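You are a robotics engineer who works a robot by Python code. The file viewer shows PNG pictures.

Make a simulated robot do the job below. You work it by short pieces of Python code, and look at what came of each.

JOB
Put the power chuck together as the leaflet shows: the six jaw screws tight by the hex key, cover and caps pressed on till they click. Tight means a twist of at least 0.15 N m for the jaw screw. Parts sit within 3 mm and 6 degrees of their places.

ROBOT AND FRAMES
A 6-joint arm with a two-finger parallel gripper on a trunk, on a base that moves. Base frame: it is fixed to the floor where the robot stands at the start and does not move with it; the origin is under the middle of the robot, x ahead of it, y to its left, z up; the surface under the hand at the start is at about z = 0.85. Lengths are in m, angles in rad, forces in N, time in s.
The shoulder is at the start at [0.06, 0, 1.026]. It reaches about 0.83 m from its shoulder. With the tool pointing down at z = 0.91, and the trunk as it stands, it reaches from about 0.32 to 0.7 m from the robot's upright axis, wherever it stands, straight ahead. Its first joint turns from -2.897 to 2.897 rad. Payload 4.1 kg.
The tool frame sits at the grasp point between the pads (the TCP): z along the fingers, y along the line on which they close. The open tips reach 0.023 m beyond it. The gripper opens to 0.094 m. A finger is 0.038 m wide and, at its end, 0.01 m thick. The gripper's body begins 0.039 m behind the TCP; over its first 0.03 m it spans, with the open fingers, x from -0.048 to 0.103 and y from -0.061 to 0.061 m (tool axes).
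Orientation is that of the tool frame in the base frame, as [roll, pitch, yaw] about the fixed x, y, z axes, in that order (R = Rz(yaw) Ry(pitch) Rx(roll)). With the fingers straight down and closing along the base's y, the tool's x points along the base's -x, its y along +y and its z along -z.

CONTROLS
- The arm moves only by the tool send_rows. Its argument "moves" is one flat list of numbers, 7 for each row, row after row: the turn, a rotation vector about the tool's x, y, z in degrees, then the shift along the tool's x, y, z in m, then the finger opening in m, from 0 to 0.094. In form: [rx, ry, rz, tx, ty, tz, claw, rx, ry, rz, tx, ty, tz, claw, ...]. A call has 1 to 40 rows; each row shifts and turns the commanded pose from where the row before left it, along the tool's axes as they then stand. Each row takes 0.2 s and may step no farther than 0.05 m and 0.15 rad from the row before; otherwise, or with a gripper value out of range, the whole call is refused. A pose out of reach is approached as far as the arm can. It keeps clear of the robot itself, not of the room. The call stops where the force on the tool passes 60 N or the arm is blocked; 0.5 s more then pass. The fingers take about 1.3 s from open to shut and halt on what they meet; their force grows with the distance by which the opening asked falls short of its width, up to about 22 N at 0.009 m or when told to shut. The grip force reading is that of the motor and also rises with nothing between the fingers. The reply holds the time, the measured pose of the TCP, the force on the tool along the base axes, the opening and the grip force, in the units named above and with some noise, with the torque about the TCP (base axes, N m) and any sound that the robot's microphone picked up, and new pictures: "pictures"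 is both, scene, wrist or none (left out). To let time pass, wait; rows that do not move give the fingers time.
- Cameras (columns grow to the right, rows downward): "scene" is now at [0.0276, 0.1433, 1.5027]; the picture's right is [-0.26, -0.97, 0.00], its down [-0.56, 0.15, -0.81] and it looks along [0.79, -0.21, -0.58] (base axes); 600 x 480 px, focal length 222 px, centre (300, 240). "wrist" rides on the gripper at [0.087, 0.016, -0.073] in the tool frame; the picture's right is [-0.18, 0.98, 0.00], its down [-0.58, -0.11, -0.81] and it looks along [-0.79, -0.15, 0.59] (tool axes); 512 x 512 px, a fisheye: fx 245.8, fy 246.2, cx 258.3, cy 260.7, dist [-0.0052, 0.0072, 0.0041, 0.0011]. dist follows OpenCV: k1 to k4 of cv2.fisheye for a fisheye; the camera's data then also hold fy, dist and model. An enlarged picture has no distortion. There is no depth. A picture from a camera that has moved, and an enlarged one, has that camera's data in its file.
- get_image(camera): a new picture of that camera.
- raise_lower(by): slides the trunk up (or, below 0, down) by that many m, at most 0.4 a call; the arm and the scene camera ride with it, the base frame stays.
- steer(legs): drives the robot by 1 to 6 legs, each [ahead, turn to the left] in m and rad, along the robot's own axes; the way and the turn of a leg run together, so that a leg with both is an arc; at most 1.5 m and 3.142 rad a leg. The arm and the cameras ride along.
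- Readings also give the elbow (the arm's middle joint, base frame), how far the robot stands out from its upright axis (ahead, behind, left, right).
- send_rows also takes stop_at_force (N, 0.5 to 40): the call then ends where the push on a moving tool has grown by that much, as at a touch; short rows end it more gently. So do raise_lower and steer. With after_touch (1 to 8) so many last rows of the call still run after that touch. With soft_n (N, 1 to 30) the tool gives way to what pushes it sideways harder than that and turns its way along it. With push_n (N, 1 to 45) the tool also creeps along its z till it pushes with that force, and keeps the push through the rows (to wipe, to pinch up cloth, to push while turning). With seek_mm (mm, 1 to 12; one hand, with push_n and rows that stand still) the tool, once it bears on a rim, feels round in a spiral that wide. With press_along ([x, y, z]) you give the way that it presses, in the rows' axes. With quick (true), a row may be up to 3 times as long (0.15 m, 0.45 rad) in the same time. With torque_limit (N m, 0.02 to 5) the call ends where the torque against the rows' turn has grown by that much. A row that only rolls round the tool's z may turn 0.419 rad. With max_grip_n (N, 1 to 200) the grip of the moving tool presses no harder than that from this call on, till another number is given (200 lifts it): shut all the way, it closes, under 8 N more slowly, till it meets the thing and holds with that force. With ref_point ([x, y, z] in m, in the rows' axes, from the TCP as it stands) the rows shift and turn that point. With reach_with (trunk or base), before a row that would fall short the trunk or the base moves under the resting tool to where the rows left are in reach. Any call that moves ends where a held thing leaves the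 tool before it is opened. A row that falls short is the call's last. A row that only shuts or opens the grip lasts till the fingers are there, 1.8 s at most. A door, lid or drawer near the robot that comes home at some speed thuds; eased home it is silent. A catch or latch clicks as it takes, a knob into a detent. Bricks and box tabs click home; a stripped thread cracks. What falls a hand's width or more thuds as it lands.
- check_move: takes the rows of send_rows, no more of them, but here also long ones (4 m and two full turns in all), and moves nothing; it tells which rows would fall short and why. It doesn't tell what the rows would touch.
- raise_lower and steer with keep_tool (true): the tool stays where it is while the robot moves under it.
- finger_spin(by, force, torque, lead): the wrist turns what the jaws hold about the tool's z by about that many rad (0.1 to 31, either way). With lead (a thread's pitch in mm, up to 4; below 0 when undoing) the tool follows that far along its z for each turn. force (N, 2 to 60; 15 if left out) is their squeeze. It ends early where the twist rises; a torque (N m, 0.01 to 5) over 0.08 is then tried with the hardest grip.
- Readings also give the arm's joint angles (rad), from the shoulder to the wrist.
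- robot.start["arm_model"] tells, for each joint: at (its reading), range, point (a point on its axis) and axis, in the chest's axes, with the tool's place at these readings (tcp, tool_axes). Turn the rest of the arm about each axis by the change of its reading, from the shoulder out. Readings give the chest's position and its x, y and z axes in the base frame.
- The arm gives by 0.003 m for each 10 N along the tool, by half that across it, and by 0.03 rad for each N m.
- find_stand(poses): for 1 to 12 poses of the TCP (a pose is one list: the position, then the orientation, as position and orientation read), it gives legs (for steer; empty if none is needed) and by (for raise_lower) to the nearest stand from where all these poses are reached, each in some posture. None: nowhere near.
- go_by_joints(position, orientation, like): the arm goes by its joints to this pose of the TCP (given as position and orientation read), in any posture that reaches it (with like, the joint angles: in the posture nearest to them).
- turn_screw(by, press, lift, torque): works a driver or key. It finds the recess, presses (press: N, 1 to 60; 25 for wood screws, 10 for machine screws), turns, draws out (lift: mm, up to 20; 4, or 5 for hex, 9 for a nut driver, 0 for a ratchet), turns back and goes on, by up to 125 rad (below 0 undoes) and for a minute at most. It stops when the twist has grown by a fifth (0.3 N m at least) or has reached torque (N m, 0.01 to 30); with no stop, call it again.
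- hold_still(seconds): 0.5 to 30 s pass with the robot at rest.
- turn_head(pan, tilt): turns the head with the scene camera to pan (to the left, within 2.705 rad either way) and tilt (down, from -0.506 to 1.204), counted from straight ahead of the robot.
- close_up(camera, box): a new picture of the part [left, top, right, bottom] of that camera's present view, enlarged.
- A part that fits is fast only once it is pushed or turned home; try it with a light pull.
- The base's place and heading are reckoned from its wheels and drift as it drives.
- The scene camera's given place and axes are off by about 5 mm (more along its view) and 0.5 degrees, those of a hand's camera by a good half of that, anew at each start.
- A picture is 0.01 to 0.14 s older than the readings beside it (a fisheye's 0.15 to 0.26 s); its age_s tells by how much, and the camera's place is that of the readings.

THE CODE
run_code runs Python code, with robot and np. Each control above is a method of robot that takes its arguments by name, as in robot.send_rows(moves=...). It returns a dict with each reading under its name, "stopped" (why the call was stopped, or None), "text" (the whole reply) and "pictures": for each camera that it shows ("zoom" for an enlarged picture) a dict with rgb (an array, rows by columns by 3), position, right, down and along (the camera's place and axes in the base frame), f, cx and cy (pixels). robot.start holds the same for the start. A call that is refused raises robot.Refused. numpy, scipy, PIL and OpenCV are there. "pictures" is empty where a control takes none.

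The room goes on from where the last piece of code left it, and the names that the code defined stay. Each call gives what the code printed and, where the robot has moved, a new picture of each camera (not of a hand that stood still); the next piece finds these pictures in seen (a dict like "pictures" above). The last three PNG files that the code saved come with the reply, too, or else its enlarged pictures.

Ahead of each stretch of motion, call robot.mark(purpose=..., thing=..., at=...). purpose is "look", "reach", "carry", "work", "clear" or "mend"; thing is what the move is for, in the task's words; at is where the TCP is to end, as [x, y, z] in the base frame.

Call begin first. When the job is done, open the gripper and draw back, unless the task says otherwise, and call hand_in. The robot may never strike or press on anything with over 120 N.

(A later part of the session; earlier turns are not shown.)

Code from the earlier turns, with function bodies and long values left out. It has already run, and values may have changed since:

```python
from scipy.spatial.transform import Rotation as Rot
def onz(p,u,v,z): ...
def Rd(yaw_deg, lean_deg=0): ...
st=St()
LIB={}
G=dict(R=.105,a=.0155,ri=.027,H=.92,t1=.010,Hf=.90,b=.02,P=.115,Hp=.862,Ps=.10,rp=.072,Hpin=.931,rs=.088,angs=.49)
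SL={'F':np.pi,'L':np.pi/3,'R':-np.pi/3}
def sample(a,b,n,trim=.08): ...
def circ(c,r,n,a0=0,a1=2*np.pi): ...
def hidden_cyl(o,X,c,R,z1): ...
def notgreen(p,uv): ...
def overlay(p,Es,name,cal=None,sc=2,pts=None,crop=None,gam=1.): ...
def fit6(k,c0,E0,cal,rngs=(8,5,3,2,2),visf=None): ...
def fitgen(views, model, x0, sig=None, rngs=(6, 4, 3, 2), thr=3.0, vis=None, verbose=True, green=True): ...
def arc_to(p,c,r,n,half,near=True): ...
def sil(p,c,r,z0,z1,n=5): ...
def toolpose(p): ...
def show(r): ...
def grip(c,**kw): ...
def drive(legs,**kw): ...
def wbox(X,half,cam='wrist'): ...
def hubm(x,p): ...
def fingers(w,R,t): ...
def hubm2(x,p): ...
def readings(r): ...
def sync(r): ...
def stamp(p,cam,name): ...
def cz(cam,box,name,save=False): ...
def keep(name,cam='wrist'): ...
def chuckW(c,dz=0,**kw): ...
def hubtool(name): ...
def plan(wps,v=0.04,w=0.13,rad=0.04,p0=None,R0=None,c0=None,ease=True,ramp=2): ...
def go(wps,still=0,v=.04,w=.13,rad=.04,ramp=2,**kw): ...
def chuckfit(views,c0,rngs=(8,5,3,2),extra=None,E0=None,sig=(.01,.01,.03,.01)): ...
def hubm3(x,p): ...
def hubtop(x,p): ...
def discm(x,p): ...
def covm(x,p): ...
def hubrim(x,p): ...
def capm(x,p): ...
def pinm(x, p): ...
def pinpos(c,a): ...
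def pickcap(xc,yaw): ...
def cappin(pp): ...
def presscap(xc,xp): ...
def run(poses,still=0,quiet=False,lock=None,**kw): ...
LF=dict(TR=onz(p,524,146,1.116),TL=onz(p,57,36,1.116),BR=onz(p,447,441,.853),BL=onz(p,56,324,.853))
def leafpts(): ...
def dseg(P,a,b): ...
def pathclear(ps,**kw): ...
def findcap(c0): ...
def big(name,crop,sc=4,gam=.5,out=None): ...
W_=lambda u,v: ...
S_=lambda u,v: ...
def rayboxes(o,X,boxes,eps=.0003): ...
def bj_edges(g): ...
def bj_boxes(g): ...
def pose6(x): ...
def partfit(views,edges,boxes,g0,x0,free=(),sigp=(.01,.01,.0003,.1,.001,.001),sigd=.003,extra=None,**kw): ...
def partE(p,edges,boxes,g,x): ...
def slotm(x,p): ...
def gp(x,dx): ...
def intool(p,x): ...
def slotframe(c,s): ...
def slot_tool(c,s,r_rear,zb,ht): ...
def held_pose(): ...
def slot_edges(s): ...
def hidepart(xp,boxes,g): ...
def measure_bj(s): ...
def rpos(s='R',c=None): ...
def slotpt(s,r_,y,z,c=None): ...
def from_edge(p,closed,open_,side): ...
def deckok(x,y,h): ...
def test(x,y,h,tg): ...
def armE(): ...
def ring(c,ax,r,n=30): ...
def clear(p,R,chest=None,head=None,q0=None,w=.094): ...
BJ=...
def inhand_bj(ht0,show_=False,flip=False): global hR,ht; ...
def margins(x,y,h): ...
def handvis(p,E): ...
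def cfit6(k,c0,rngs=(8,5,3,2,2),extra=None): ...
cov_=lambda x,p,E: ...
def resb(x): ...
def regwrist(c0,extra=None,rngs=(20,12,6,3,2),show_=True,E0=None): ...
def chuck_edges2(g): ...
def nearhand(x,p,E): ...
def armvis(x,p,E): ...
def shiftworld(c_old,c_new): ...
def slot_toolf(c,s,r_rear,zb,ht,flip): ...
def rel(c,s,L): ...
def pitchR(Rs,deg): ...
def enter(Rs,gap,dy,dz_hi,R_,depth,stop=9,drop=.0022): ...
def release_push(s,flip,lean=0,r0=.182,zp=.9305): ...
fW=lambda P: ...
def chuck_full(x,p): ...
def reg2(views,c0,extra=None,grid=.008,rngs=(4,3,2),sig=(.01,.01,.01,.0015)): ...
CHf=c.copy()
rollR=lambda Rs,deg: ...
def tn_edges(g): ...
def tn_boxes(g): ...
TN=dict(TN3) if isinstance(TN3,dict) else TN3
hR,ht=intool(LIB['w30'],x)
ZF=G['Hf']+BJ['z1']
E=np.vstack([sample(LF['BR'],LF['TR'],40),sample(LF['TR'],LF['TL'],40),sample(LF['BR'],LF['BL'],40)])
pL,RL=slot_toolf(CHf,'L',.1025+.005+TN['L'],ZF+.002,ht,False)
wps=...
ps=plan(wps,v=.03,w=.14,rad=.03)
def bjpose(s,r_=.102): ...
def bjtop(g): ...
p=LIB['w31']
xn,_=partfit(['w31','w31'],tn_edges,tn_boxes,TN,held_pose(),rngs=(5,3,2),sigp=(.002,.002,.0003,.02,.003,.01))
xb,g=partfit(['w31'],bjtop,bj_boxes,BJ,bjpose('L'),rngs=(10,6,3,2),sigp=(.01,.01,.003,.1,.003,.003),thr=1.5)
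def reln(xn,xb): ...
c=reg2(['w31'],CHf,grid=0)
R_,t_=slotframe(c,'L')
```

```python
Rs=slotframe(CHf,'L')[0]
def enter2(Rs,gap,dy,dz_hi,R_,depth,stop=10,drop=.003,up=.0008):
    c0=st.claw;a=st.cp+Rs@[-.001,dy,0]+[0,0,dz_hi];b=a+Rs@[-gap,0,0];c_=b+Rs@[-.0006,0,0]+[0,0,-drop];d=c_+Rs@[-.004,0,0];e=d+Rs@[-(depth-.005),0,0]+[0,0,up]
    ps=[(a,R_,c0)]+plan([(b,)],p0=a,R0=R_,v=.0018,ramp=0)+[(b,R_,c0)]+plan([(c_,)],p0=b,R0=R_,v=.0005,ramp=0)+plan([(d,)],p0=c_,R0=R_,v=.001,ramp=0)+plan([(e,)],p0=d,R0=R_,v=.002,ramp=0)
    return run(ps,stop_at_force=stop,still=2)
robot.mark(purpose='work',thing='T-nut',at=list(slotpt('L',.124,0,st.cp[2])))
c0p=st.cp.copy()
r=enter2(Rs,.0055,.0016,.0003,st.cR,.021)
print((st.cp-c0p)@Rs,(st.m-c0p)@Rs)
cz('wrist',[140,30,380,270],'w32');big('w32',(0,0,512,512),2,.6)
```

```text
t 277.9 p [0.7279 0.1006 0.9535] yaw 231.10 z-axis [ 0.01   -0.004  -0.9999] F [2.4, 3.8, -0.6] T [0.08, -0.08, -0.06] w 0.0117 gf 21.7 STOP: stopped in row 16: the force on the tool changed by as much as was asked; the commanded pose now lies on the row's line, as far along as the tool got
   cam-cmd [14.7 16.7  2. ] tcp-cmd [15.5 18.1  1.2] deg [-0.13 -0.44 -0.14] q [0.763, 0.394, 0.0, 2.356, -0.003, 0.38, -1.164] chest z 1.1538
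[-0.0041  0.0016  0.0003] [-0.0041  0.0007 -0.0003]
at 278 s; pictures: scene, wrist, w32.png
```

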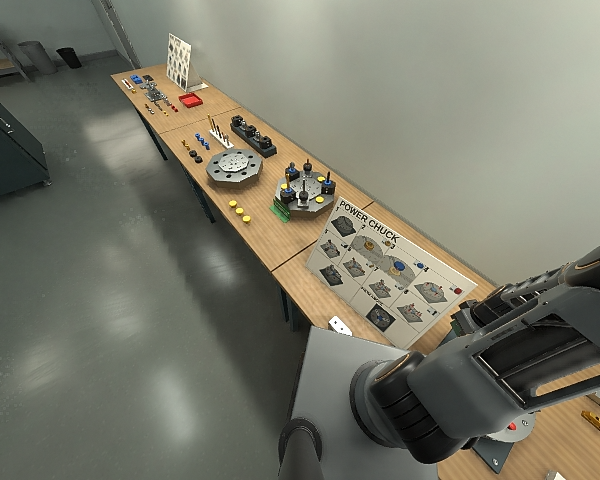

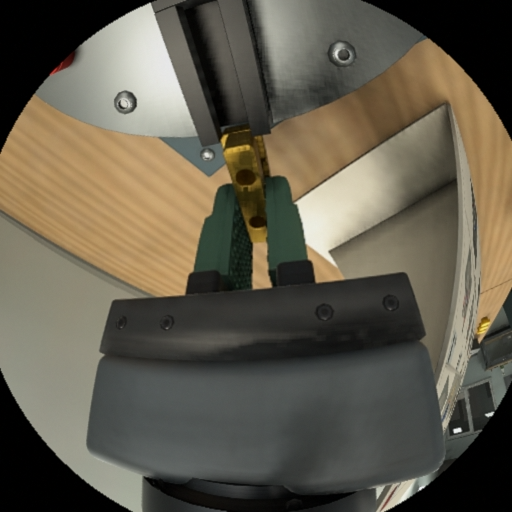

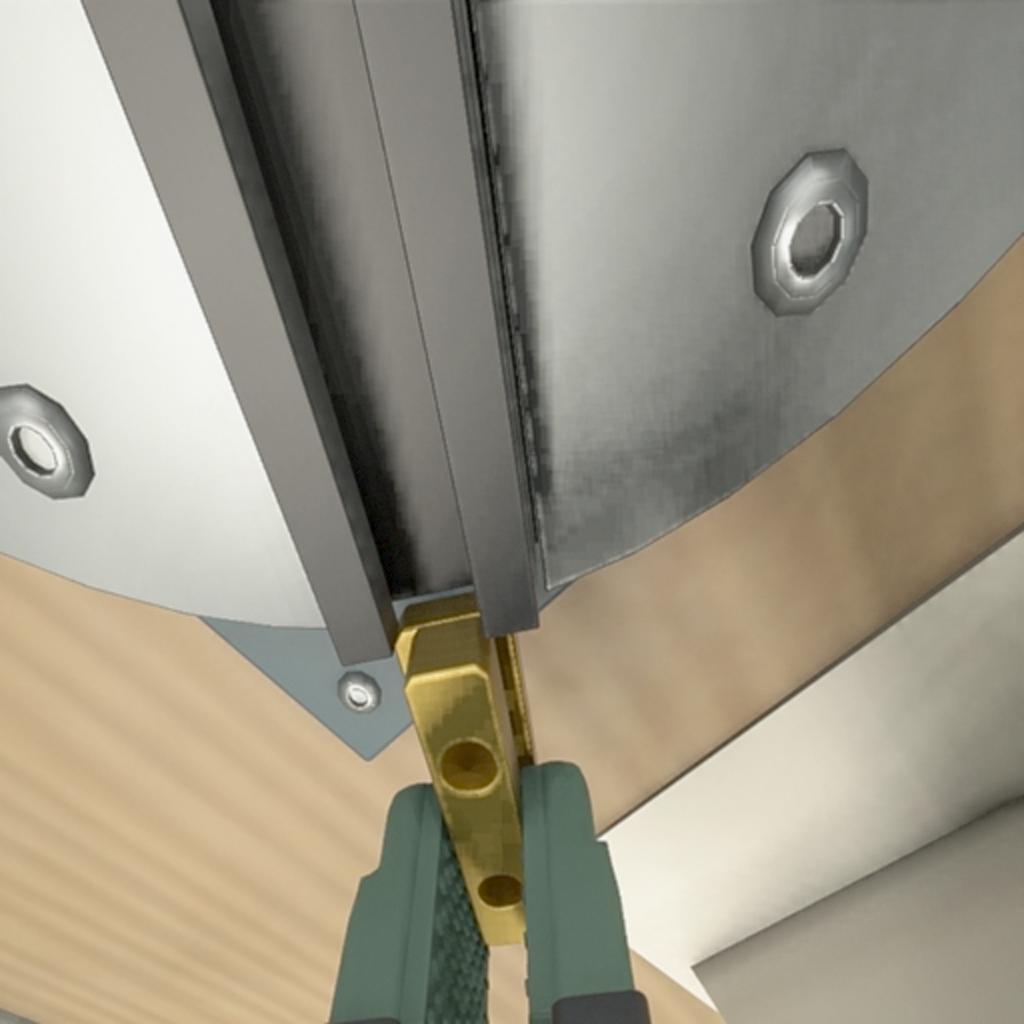

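```python
p=cz('wrist',[205,95,290,180],'w32z');big('w32z',(0,0,512,512),2,.6)
p=LIB['w32']
xb2,g=partfit(['w32'],bjtop,bj_boxes,BJ,xb,rngs=(10,6,3,2),sigp=(.01,.01,.003,.1,.003,.003),thr=1.5)
xn2=held_pose();reln(xn2,xb2);print(st.p,st.m)
overlay(LIB['w32z'],[partE(p,tn_edges,tn_boxes,TN,xn2),partE(p,bjtop,bj_boxes,BJ,xb2)],'w32',sc=2,gam=.6)
```

```text
fit [ 0.7012  0.0659  0.8992  0.8966 -0.0007 -0.0042] [131] med px 0.26
nut lead [ 0.71  0.29 -0.21] rear [55.88 -0.1  -0.35]
[0.7279 0.1006 0.9535] [0.7286 0.1    0.9529]
at 278 s; pictures: w32z.png, w32.png
```

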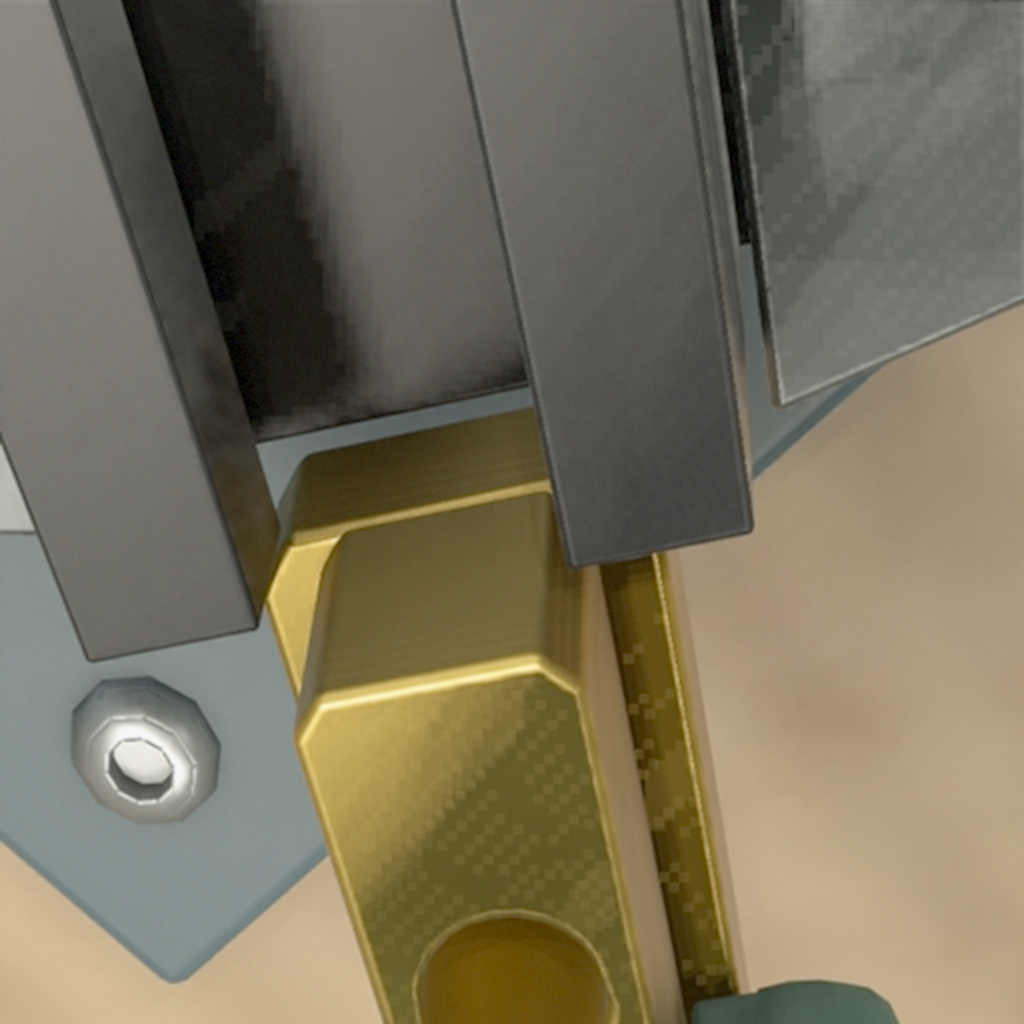

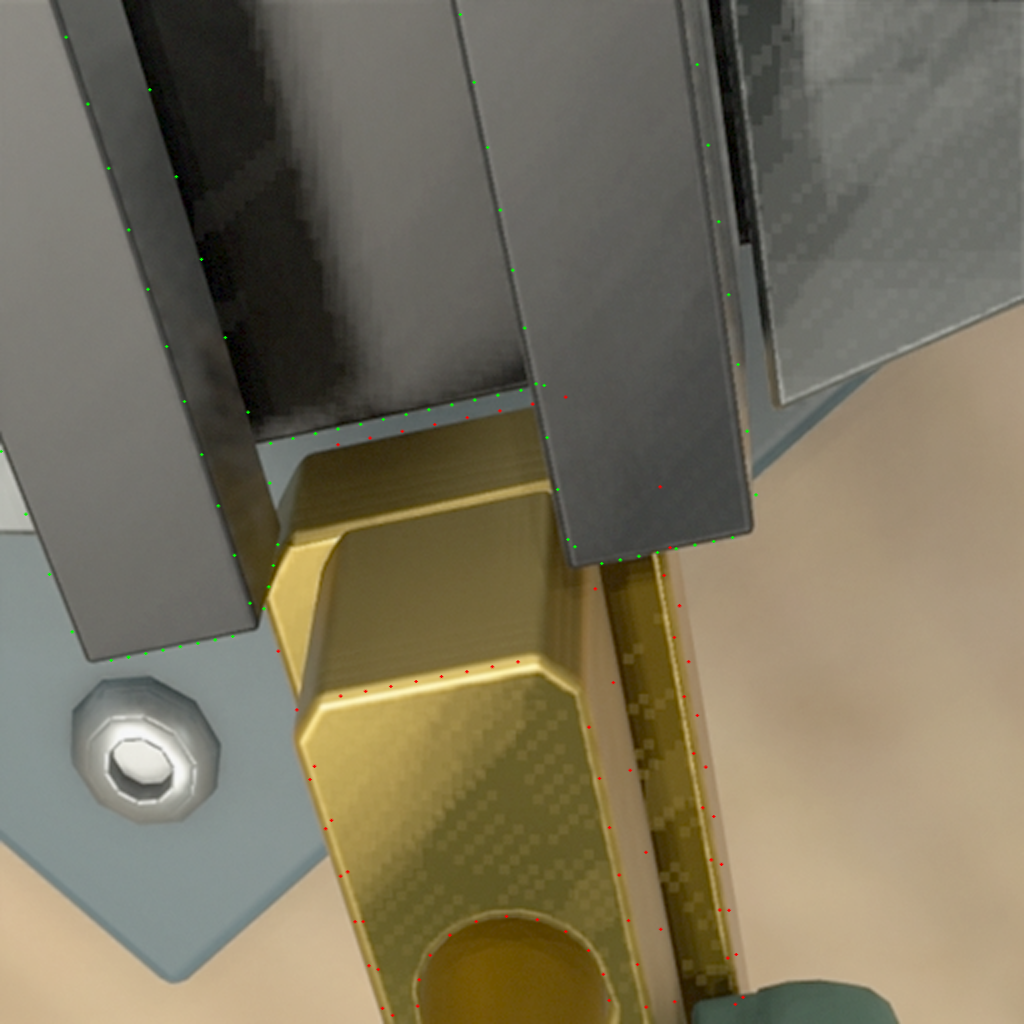

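```python
c0p=st.cp.copy();a=st.cp+Rs@[.0008,-.0004,-.0005];b=a+[0,0,-.0017];d=b+Rs@[-.005,0,0];e=d+Rs@[-.018,0,0]
ps=[(a,st.cR,0.),(b,st.cR,0.),(b,st.cR,0.)]+plan([(d,)],p0=b,v=.001,ramp=0)+plan([(e,)],p0=d,v=.002,ramp=0)
r=run(ps,stop_at_force=7,still=2)
print((st.cp-c0p)@Rs,(st.m-c0p)@Rs)
p=cz('wrist',[205,95,290,180],'w33z');big('w33z',(0,0,512,512),2,.6)
```

```text
t 279.8 p [0.7269 0.0987 0.9513] yaw 231.14 z-axis [ 0.007  -0.008  -0.9999] F [0.3, -0.4, 0.4] T [-0.02, 0.02, -0.02] w 0.0117 gf 22.0 STOP: stopped in row 7: the force on the tool changed by as much as was asked; the commanded pose now lies on the row's line, as far along as the tool got
   cam-cmd [12.  15.6 -2.2] tcp-cmd [13.9 15.2 -1.5] deg [-0.36 -0.26 -0.1 ] q [0.764, 0.403, 0.0, 2.354, -0.014, 0.377, -1.159] chest z 1.1538
[-0.0021 -0.0004 -0.0022] [-0.0021 -0.0009 -0.0041]
at 280 s; pictures: scene, wrist, w33z.png
```

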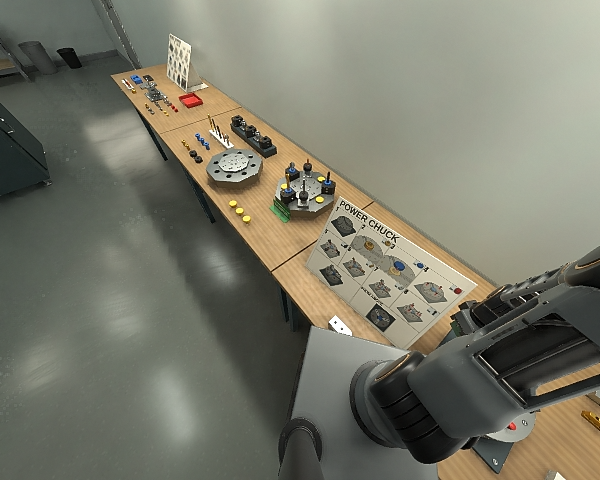

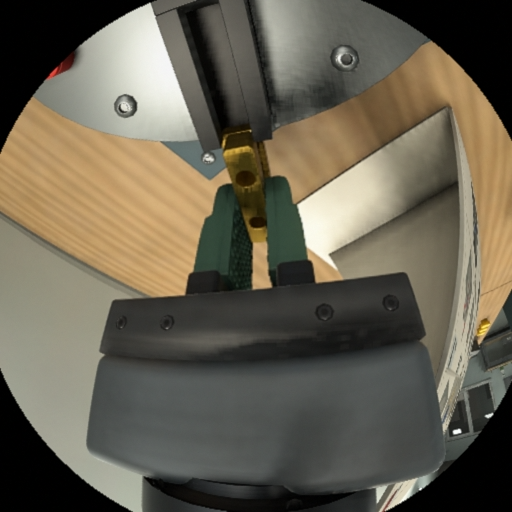

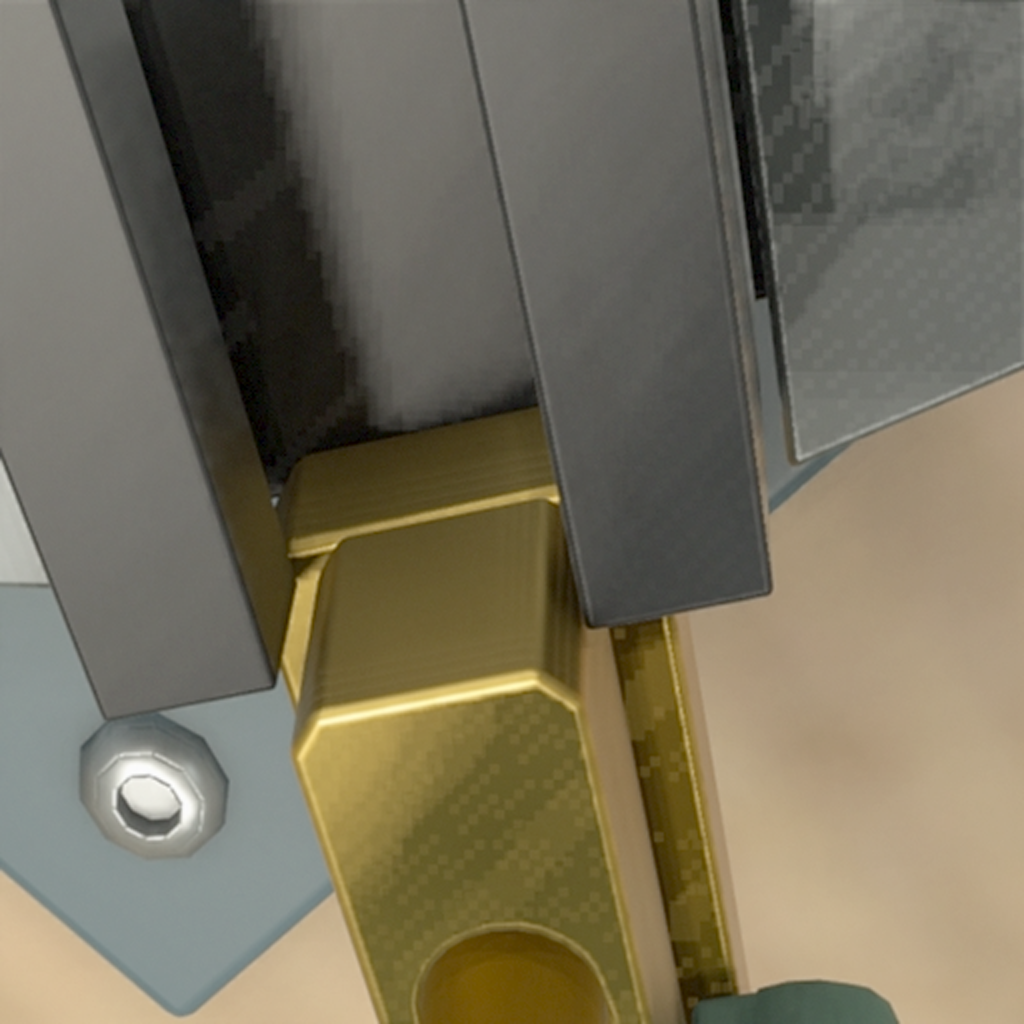

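```python
c0p=st.cp.copy();d=st.cp+Rs@[-.004,0,0];e=d+Rs@[-.016,0,0]
ps=plan([(d,)],v=.001,ramp=0)+plan([(e,)],p0=d,v=.002,ramp=0)
r=run(ps,stop_at_force=8,still=2)
print((st.cp-c0p)@Rs,(st.m-c0p)@Rs)
cz('wrist',[140,30,380,270],'w34');big('w34',(0,0,512,512),2,.6)
```

```text
t 282.8 p [0.7158 0.0849 0.9513] yaw 231.19 z-axis [ 0.0051 -0.0058 -1.    ] F [-1.6, -0.5, 0.3] T [0.04, 0.06, -0.01] w 0.0117 gf 22.1 STOP: stopped in row 13: the force on the tool changed by as much as was asked; the commanded pose now lies on the row's line, as far along as the tool got
   cam-cmd [ 1.9  1.1 -1.3] tcp-cmd [ 2.3  1.4 -0.6] deg [-0.23 -0.16 -0.06] q [0.817, 0.389, 0.0, 2.377, -0.012, 0.367, -1.211] chest z 1.1537
[-0.0177  0.      0.    ] [-0.0177 -0.0009 -0.001 ]
at 283 s; pictures: scene, wrist, w34.png
```

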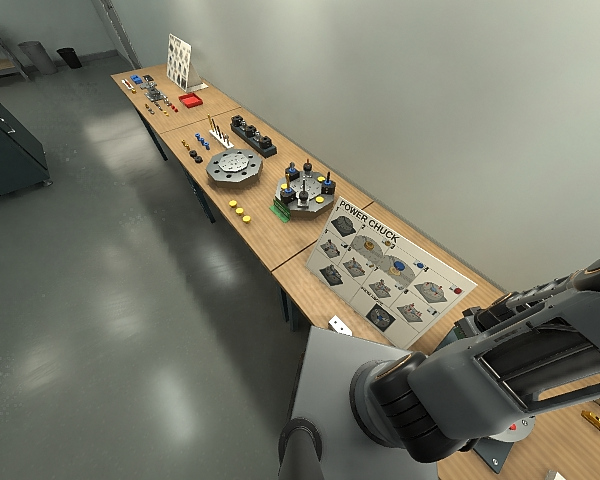

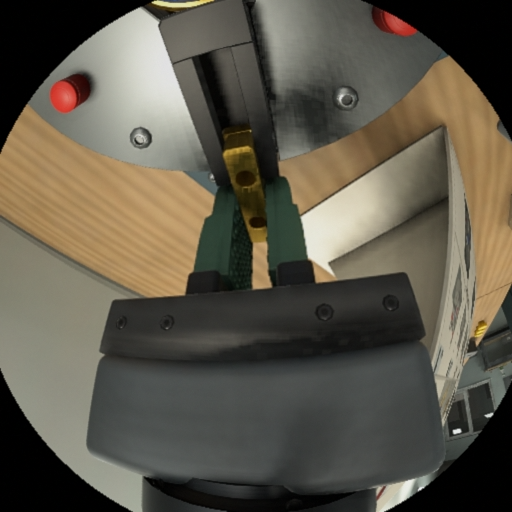

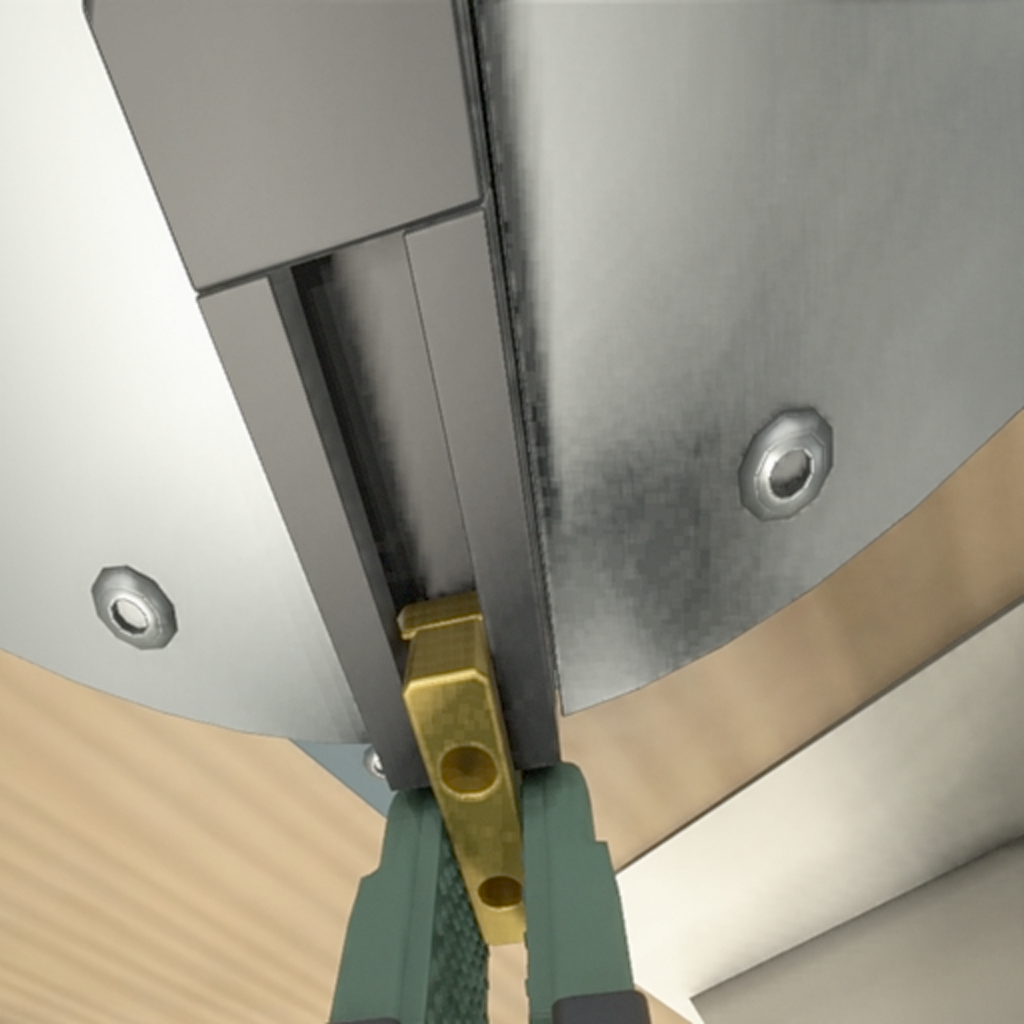

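```python
def nutpush(s,roll=0,r0=.161,yc=0.,zt=.917):
    Rs=slotframe(CHf,s)[0];Rt=Rd(np.degrees(CHf[2]+SL[s])+180);Rl=rollR(Rs,roll)@Rt;off=-Rl[:,2]*.0235
    P=lambda r_,z:slotpt(s,r_,yc,z)+off
    r=grip(.028,quiet=True)
    robot.mark(purpose='work',thing='T-nut',at=list(P(.12,zt)))
    ps=plan([(P(r0,zt+.009),Rl,.028)],v=.012,w=.07,ramp=1)+[(P(r0,zt+.003),Rl,.002),(P(r0,zt),Rl,.002)]
    pathclear(ps);r=run(ps,quiet=True);r=grip(.002,quiet=True)
    r=run(plan([(P(.117,zt),)],v=.004,ramp=1),stop_at_force=7)
    print(rpos(s));return r
print(rpos('L'));yc=((st.cp-slotframe(CHf,'L')[1])@Rs)[1];print(yc)
for roll in (8,10,12): Rl=rollR(Rs,roll)@st.cR;print(roll,clear(slotpt('L',.161,yc,.926)-Rl[:,2]*.0235,Rl,w=.028)[:3])
r=nutpush('L',10,yc=yc)
r=robot.hold_still(seconds=.5);show(r)
cz('wrist',[140,30,380,270],'w35');big('w35',(0,0,512,512),2,.6)
```

```text
[0.1263 0.0007 0.9509]
0.0015034487592011057
8 (0.021, 'hand', 0.0)
10 (0.024, 'hand', 0.0)
12 (0.028, 'hand', 0.0)
min clearance (0.02, 'hand') ik err 0.0 end q [ 0.77  0.51  0.    2.21  0.12  0.58 -1.28]
t 288.9 p [0.7161 0.0787 0.9401] yaw 231.20 z-axis [-0.129   0.1002 -0.9866] F [2.3, 3.2, 0.4] T [0.03, 0.03, -0.01] w 0.0017 gf 0.1 STOP: stopped in row 13: the force on the tool changed by as much as was asked; the commanded pose now lies on the row's line, as far along as the tool got
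   cam-cmd [ 3.   3.7 -1.3] tcp-cmd [ 3.7  3.  -0.4] deg [-0.33 -0.33 -0.02] q [0.866, 0.489, 0.0, 2.262, 0.086, 0.553, -1.346] chest z 1.1538
[ 0.1217 -0.0031  0.9398]
t 289.4 p [0.7161 0.0787 0.9401] yaw 231.20 z-axis [-0.129   0.1002 -0.9866] F [2.7, 3.5, 0.5] T [0.0, 0.0, -0.04] w 0.0017 gf 0.4  
   > mean force: [2.43, 3.48, -0.24]
at 289 s; pictures: scene, wrist, w35.png
```

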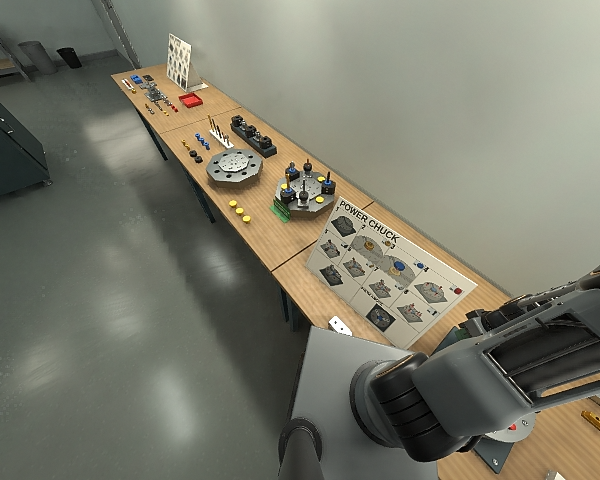

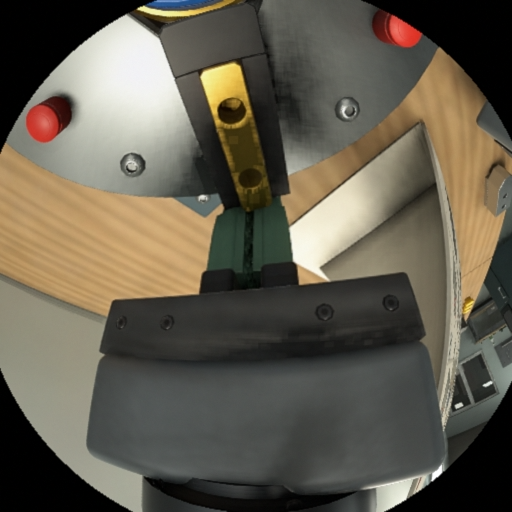

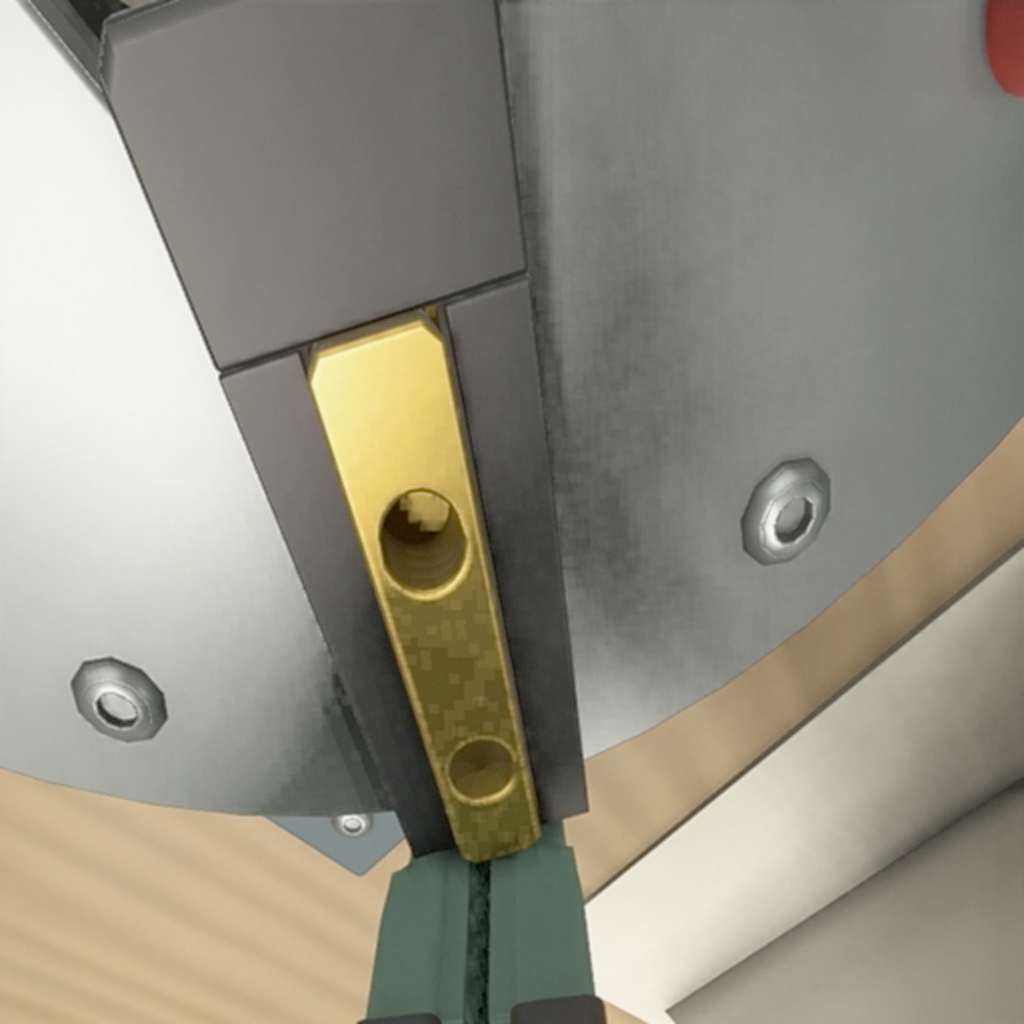

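```python
def nuttop(g):
    L,a,H=g['L'],g['a'],g['H'];E=[sample([-.002,k*a,H],[-L+.002,k*a,H],24,.02) for k in (1,-1)]+[sample([x,-a+.0015,H],[x,a-.0015,H],8) for x in (0,-L)]
    return np.vstack(E+[circ([g['x1'],0,H],g['rh'],24),circ([g['x2'],0,H],g['rh'],24)])
def nutpose(s,r_=.1015): return np.r_[slotpt(s,r_,0,ZF+CHf[3]),CHf[2]+SL[s],0,0]
xn,_=partfit(['w35'],nuttop,tn_boxes,TN,nutpose('L'),rngs=(12,6,3,2),sigp=(.01,.01,.001,.1,.003,.003));print((xn[:3]-slotframe(CHf,'L')[1])@Rs)
tn1=np.array([.769,-.309,.8503,-1.73,0,0]);g1=gp(tn1,-.011);Rp=Rd(np.degrees(tn1[3])+180)
wps=[(st.cp+Rs@[.005,0,.008],),([.735,.055,.975],Rd(220),.01),([.785,-.12,.975],Rd(150),.03),([g1[0]+.003,g1[1]+.03,.945],Rd(92),.04),([g1[0],g1[1],.922],Rp,.04)]
ps=plan(wps,v=.035,w=.14);pathclear(ps)
robot.mark(purpose='reach',thing='T-nut',at=[g1[0],g1[1],.883])
r=run(ps,still=2)
cz('wrist',[150,30,380,260],'w36');p=LIB['w36']
x,_=partfit(['w36'],tn_edges,tn_boxes,TN,tn1,rngs=(20,14,8,5,3,2))
overlay(p,[partE(p,tn_edges,tn_boxes,TN,x)],'w36',sc=2)
```

```text
fit [ 0.7008  0.0649  0.9185  0.9038 -0.0001  0.0004] [101] med px 0.26
[0.1014 0.0007 0.919 ]
min clearance (0.037, 'hand') ik err 0.0 end q [1.44 1.12 0.   1.04 0.   0.98 0.78]
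t 294.2 p [ 0.771  -0.2985  0.9225] yaw 81.01 z-axis [ 0.0019 -0.0013 -1.    ] F [0.3, 0.1, 0.1] T [-0.04, -0.01, 0.0] w 0.0398 gf 0.0  
   > mean force: [0.34, -0.36, -0.04]
   cam-cmd [ 0.7 -0.2  1.2] tcp-cmd [-0.  -0.8  0.5] deg [-0.08 -0.11  0.13] q [1.436, 1.115, 0.0, 1.049, 0.0, 0.974, 0.78] chest z 1.1538
fit [ 0.7675 -0.3198  0.8301 -1.7816 -0.     -0.    ] [102] med px 0.59
at 294 s; pictures: scene, wrist, w36.png
```

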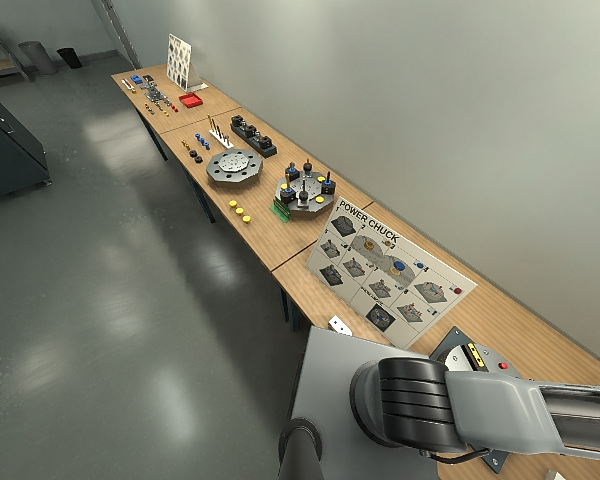

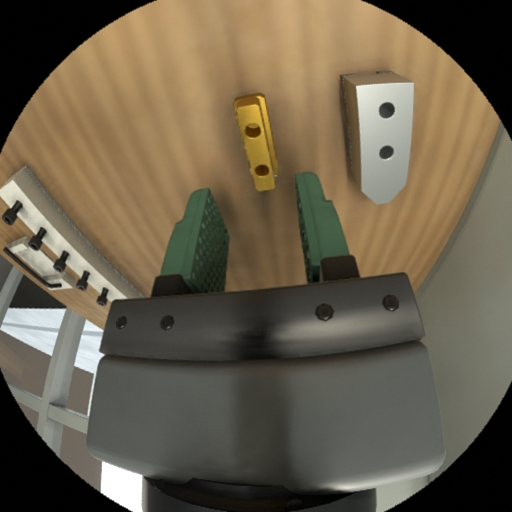

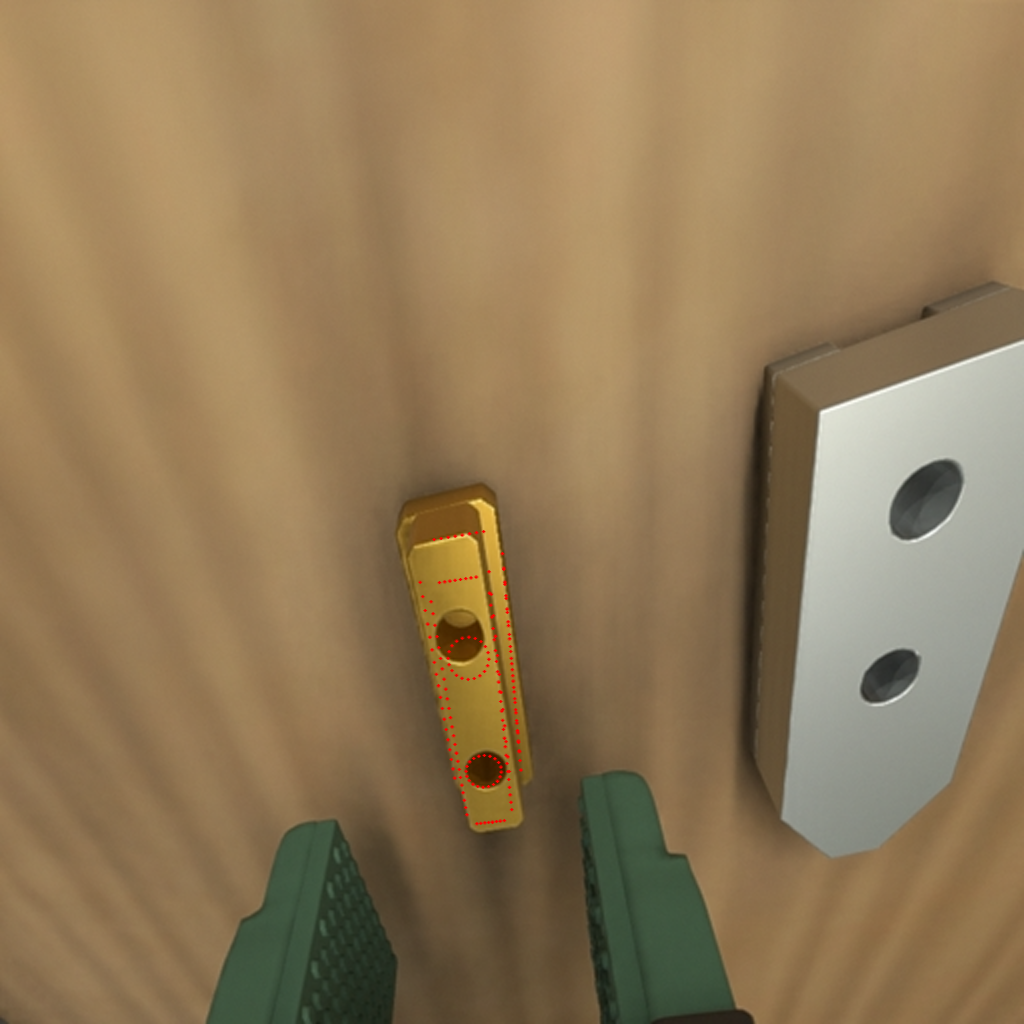

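```python
def nutinit(p,near,far):
    a=onz(p,*near,.8503+TN['H']);b=onz(p,*far,.8503+TN['H']);d=(b-a)/np.linalg.norm(b-a);print('hole spacing',np.linalg.norm(b-a))
    o=(a+b)/2+d*TN['L']/2;return np.array([o[0],o[1],.8503,np.arctan2(d[1],d[0]),0,0])
x0=nutinit(p,(230,318.5),(243,385))
x,_=partfit(['w36'],tn_edges,tn_boxes,TN,x0,rngs=(5,3,2));tn1b=x.copy()
overlay(p,[partE(p,tn_edges,tn_boxes,TN,x)],'w36',sc=2)
cz('wrist',[300,55,460,215],'w36tj');big('w36tj',(0,0,512,512),2,.8)
cz('wrist',[0,160,150,310],'w36rack');big('w36rack',(0,0,512,512),2,.8)
```

```text
hole spacing 0.025994973336639214
fit [ 0.7729 -0.3075  0.8503 -1.7222 -0.0001 -0.0001] [178] med px 0.3
at 294 s; pictures: w36.png, w36tj.png, w36rack.png
```

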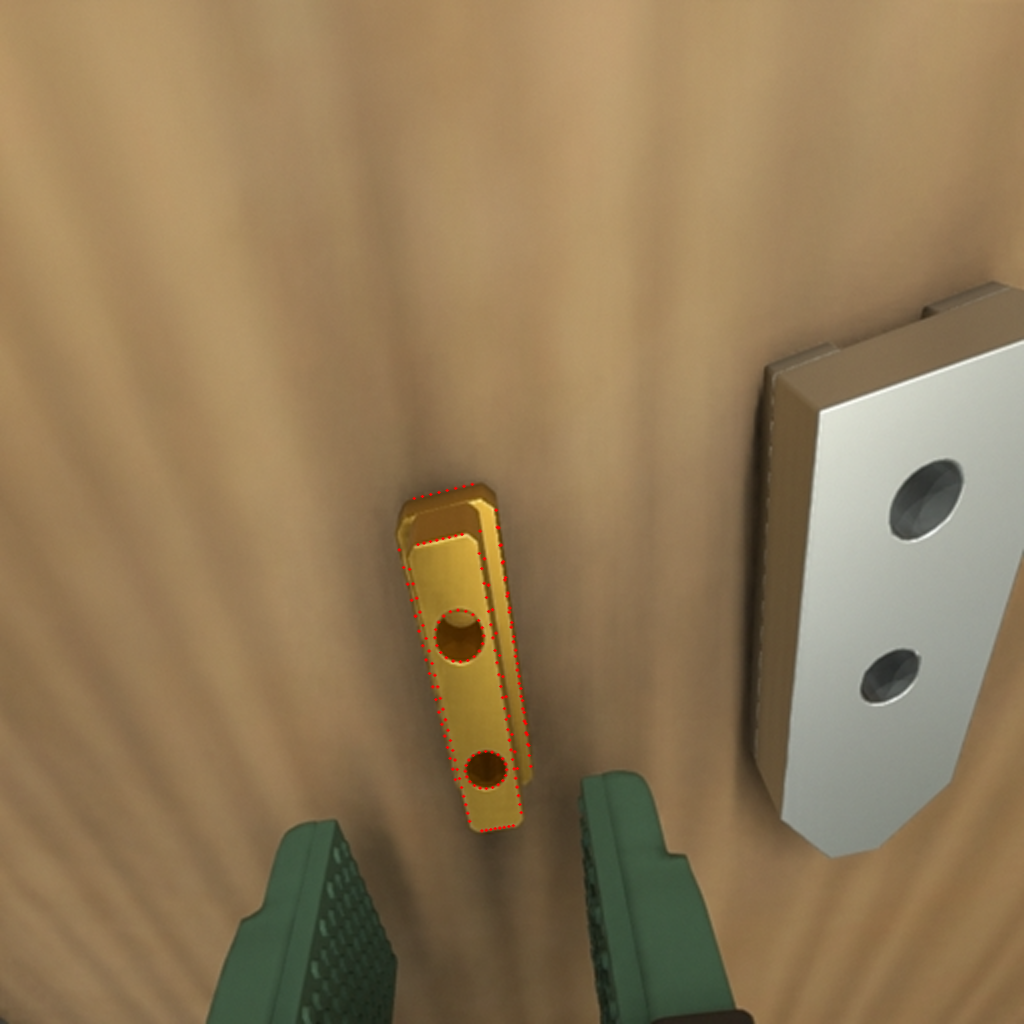

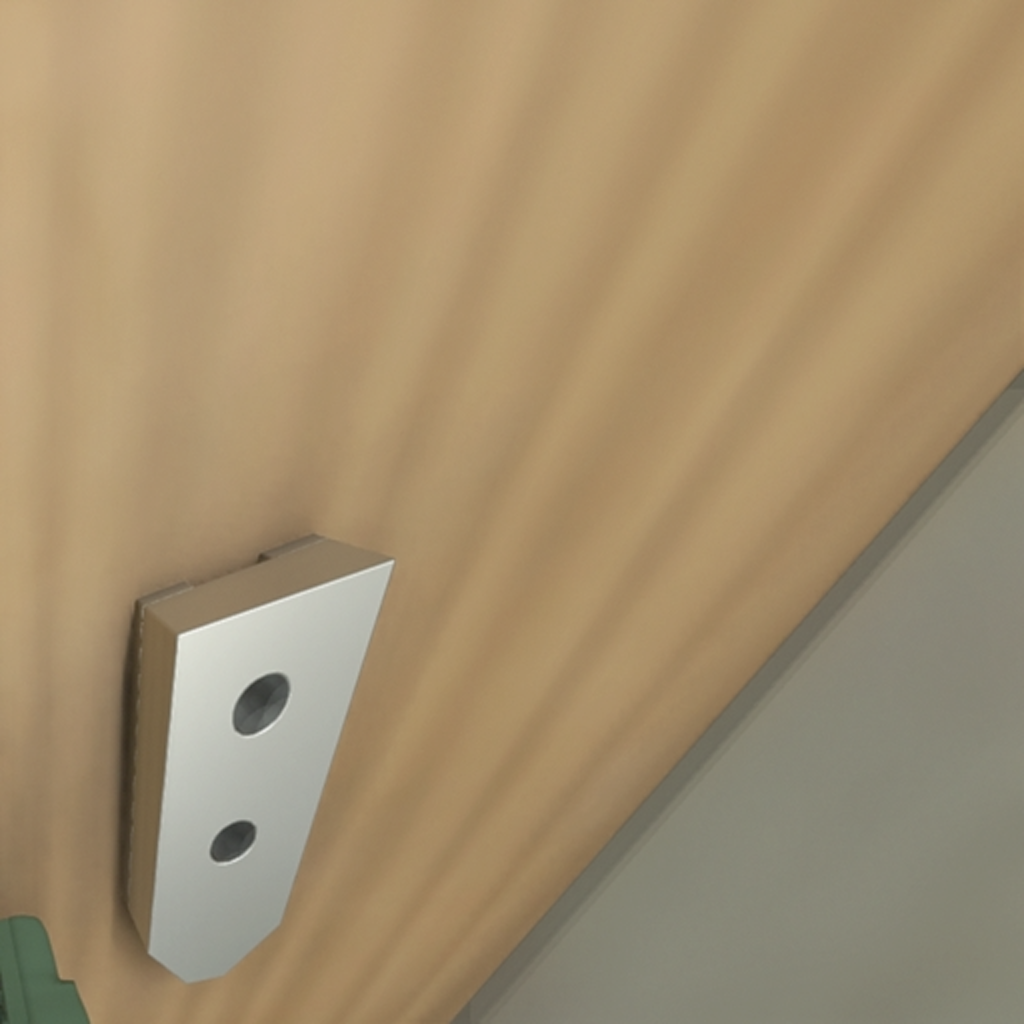

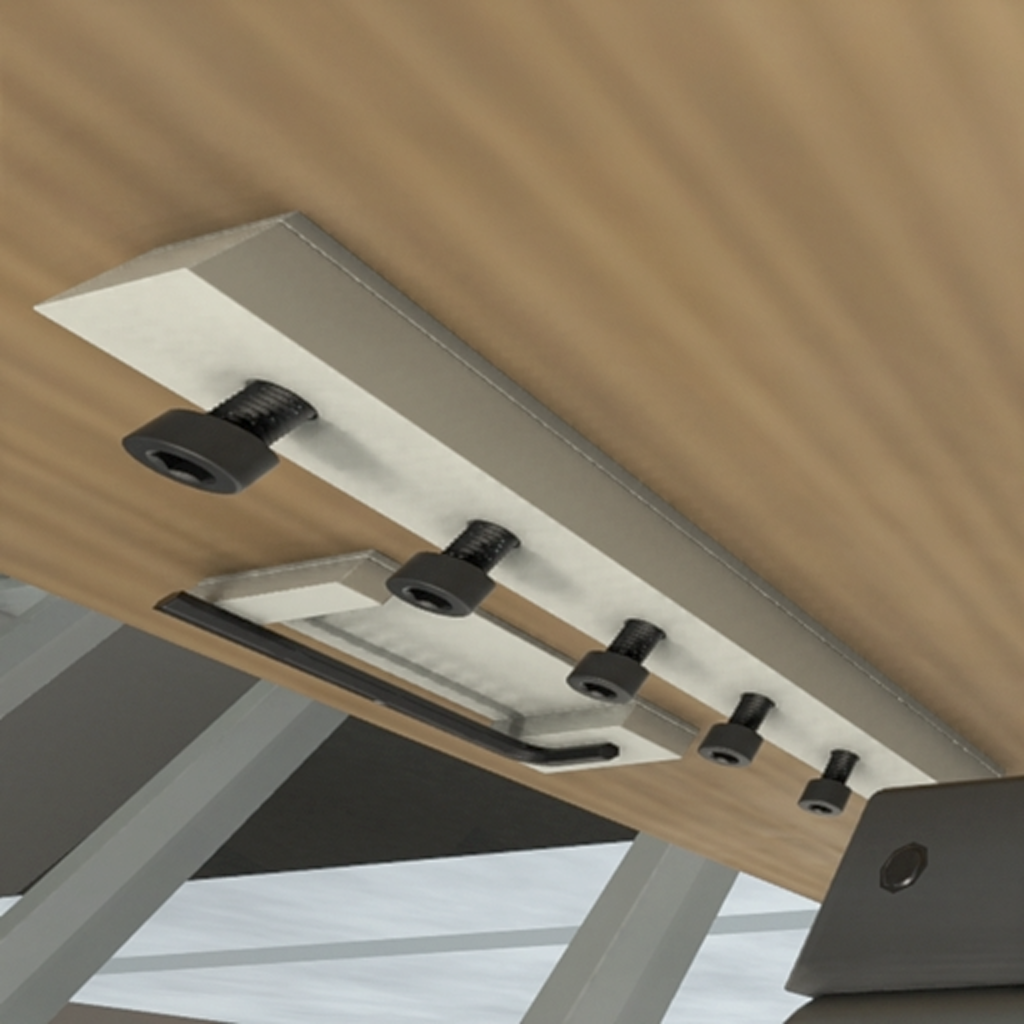

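```python
def picknut(x,name):
    global hR,ht
    g3=gp(x,-.011);Rp=Rd(np.degrees(x[3])+180);z=x[2]+.033
    r=go([([g3[0],g3[1],z+.017],Rp,.03),([g3[0],g3[1],z],Rp,.026)],v=.014,ramp=1,quiet=True)
    r=grip(0.,quiet=True);r=robot.hold_still(seconds=.5);show(r)
    cz('wrist',[150,50,350,250],name);p=LIB[name]
    x,g=partfit([name],tn_edges,tn_boxes,TN,x,rngs=(10,6,3,2),sigp=(.01,.01,.0005,.1,.002,.002))
    overlay(p,[partE(p,tn_edges,tn_boxes,TN,x)],name,sc=2);hR,ht=intool(p,x);print(ht,Rot.from_matrix(hR).as_euler('xyz',degrees=True))
    return r
# calibrate the jaw's widths from the view in which the nut lay on the slot floor
xb3,BJ2=partfit(['w34'],bjtop,bj_boxes,BJ,np.r_[xb2[:2],LIB['w34']['tp'][2]-.0327-BJ['z1'],xb2[3],0,0],free=('a','s','Ls','H'),rngs=(10,6,3,2),sigp=(.01,.01,.00002,.1,.002,.002),thr=1.5,sigd=.0007)
for k in ('w31','w32','w34'):
    xx,_=partfit([k],bjtop,bj_boxes,BJ2,xb3,rngs=(10,6,3,2),sigp=(.01,.01,.005,.1,.002,.002),thr=1.5,verbose=False);print(k,xx,LIB[k]['tp'][2]-.0329-xx[2]-BJ['z1'])
r=picknut(tn1b,'w37')
if .0105<r['opening']<.013 and abs(ht[2]-.033)<.001:
    pR,RR=slot_toolf(CHf,'R',.1015+.004+TN['L'],ZF+.0007,ht,False);RsR=slotframe(CHf,'R')[0]
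    wps=[(st.cp+[0,0,.03],),(pR+RsR@[.03,0,.004],RR),(pR,RR)]
    ps=plan(wps,v=.03,w=.12,rad=.03);pathclear(ps)
    robot.mark(purpose='carry',thing='T-nut',at=list(slotpt('R',.125,0,pR[2])))
    r=run(ps,still=2)
    cz('wrist',[140,30,380,270],'w38');big('w38',(0,0,512,512),2,.6)
```

```text
fit [ 0.701   0.0654  0.897   0.8998 -0.0001 -0.      0.0137  0.0066  0.0555  0.0403] [153] med px 0.33
{'a': 13.72, 's': 6.6, 'Ls': 55.46, 'H': 40.25}
w31 [ 0.701   0.0661  0.8975  0.9004 -0.0003 -0.0235] 0.0011392826033604642
w32 [ 0.7017  0.0662  0.8978  0.8997 -0.001  -0.0119] 0.0011623985849359142
w34 [ 0.7011  0.0654  0.8969  0.8996 -0.0002 -0.    ] -0.00014082958215380637
t 296.9 p [ 0.7748 -0.297   0.883 ] yaw 81.26 z-axis [-0.0026 -0.0012 -1.    ] F [-0.7, 0.2, 0.0] T [-0.02, 0.02, 0.03] w 0.012 gf 21.9  
   > mean force: [-0.37, 0.29, 0.23]
fit [ 0.7723 -0.3065  0.8513 -1.7207 -0.0339 -0.0011] [121] med px 0.27
[-0.0098 -0.001   0.0317] [178.1912  -0.0306 179.8465]
Traceback (most recent call last):
  File "code115", line 16, in <module>
    if .0105<r['opening']<.013 and abs(ht[2]-.033)<.001:
             ~^^^^^^^^^^^
KeyError: 'opening'
at 297 s; pictures: scene, wrist, w37.png
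```

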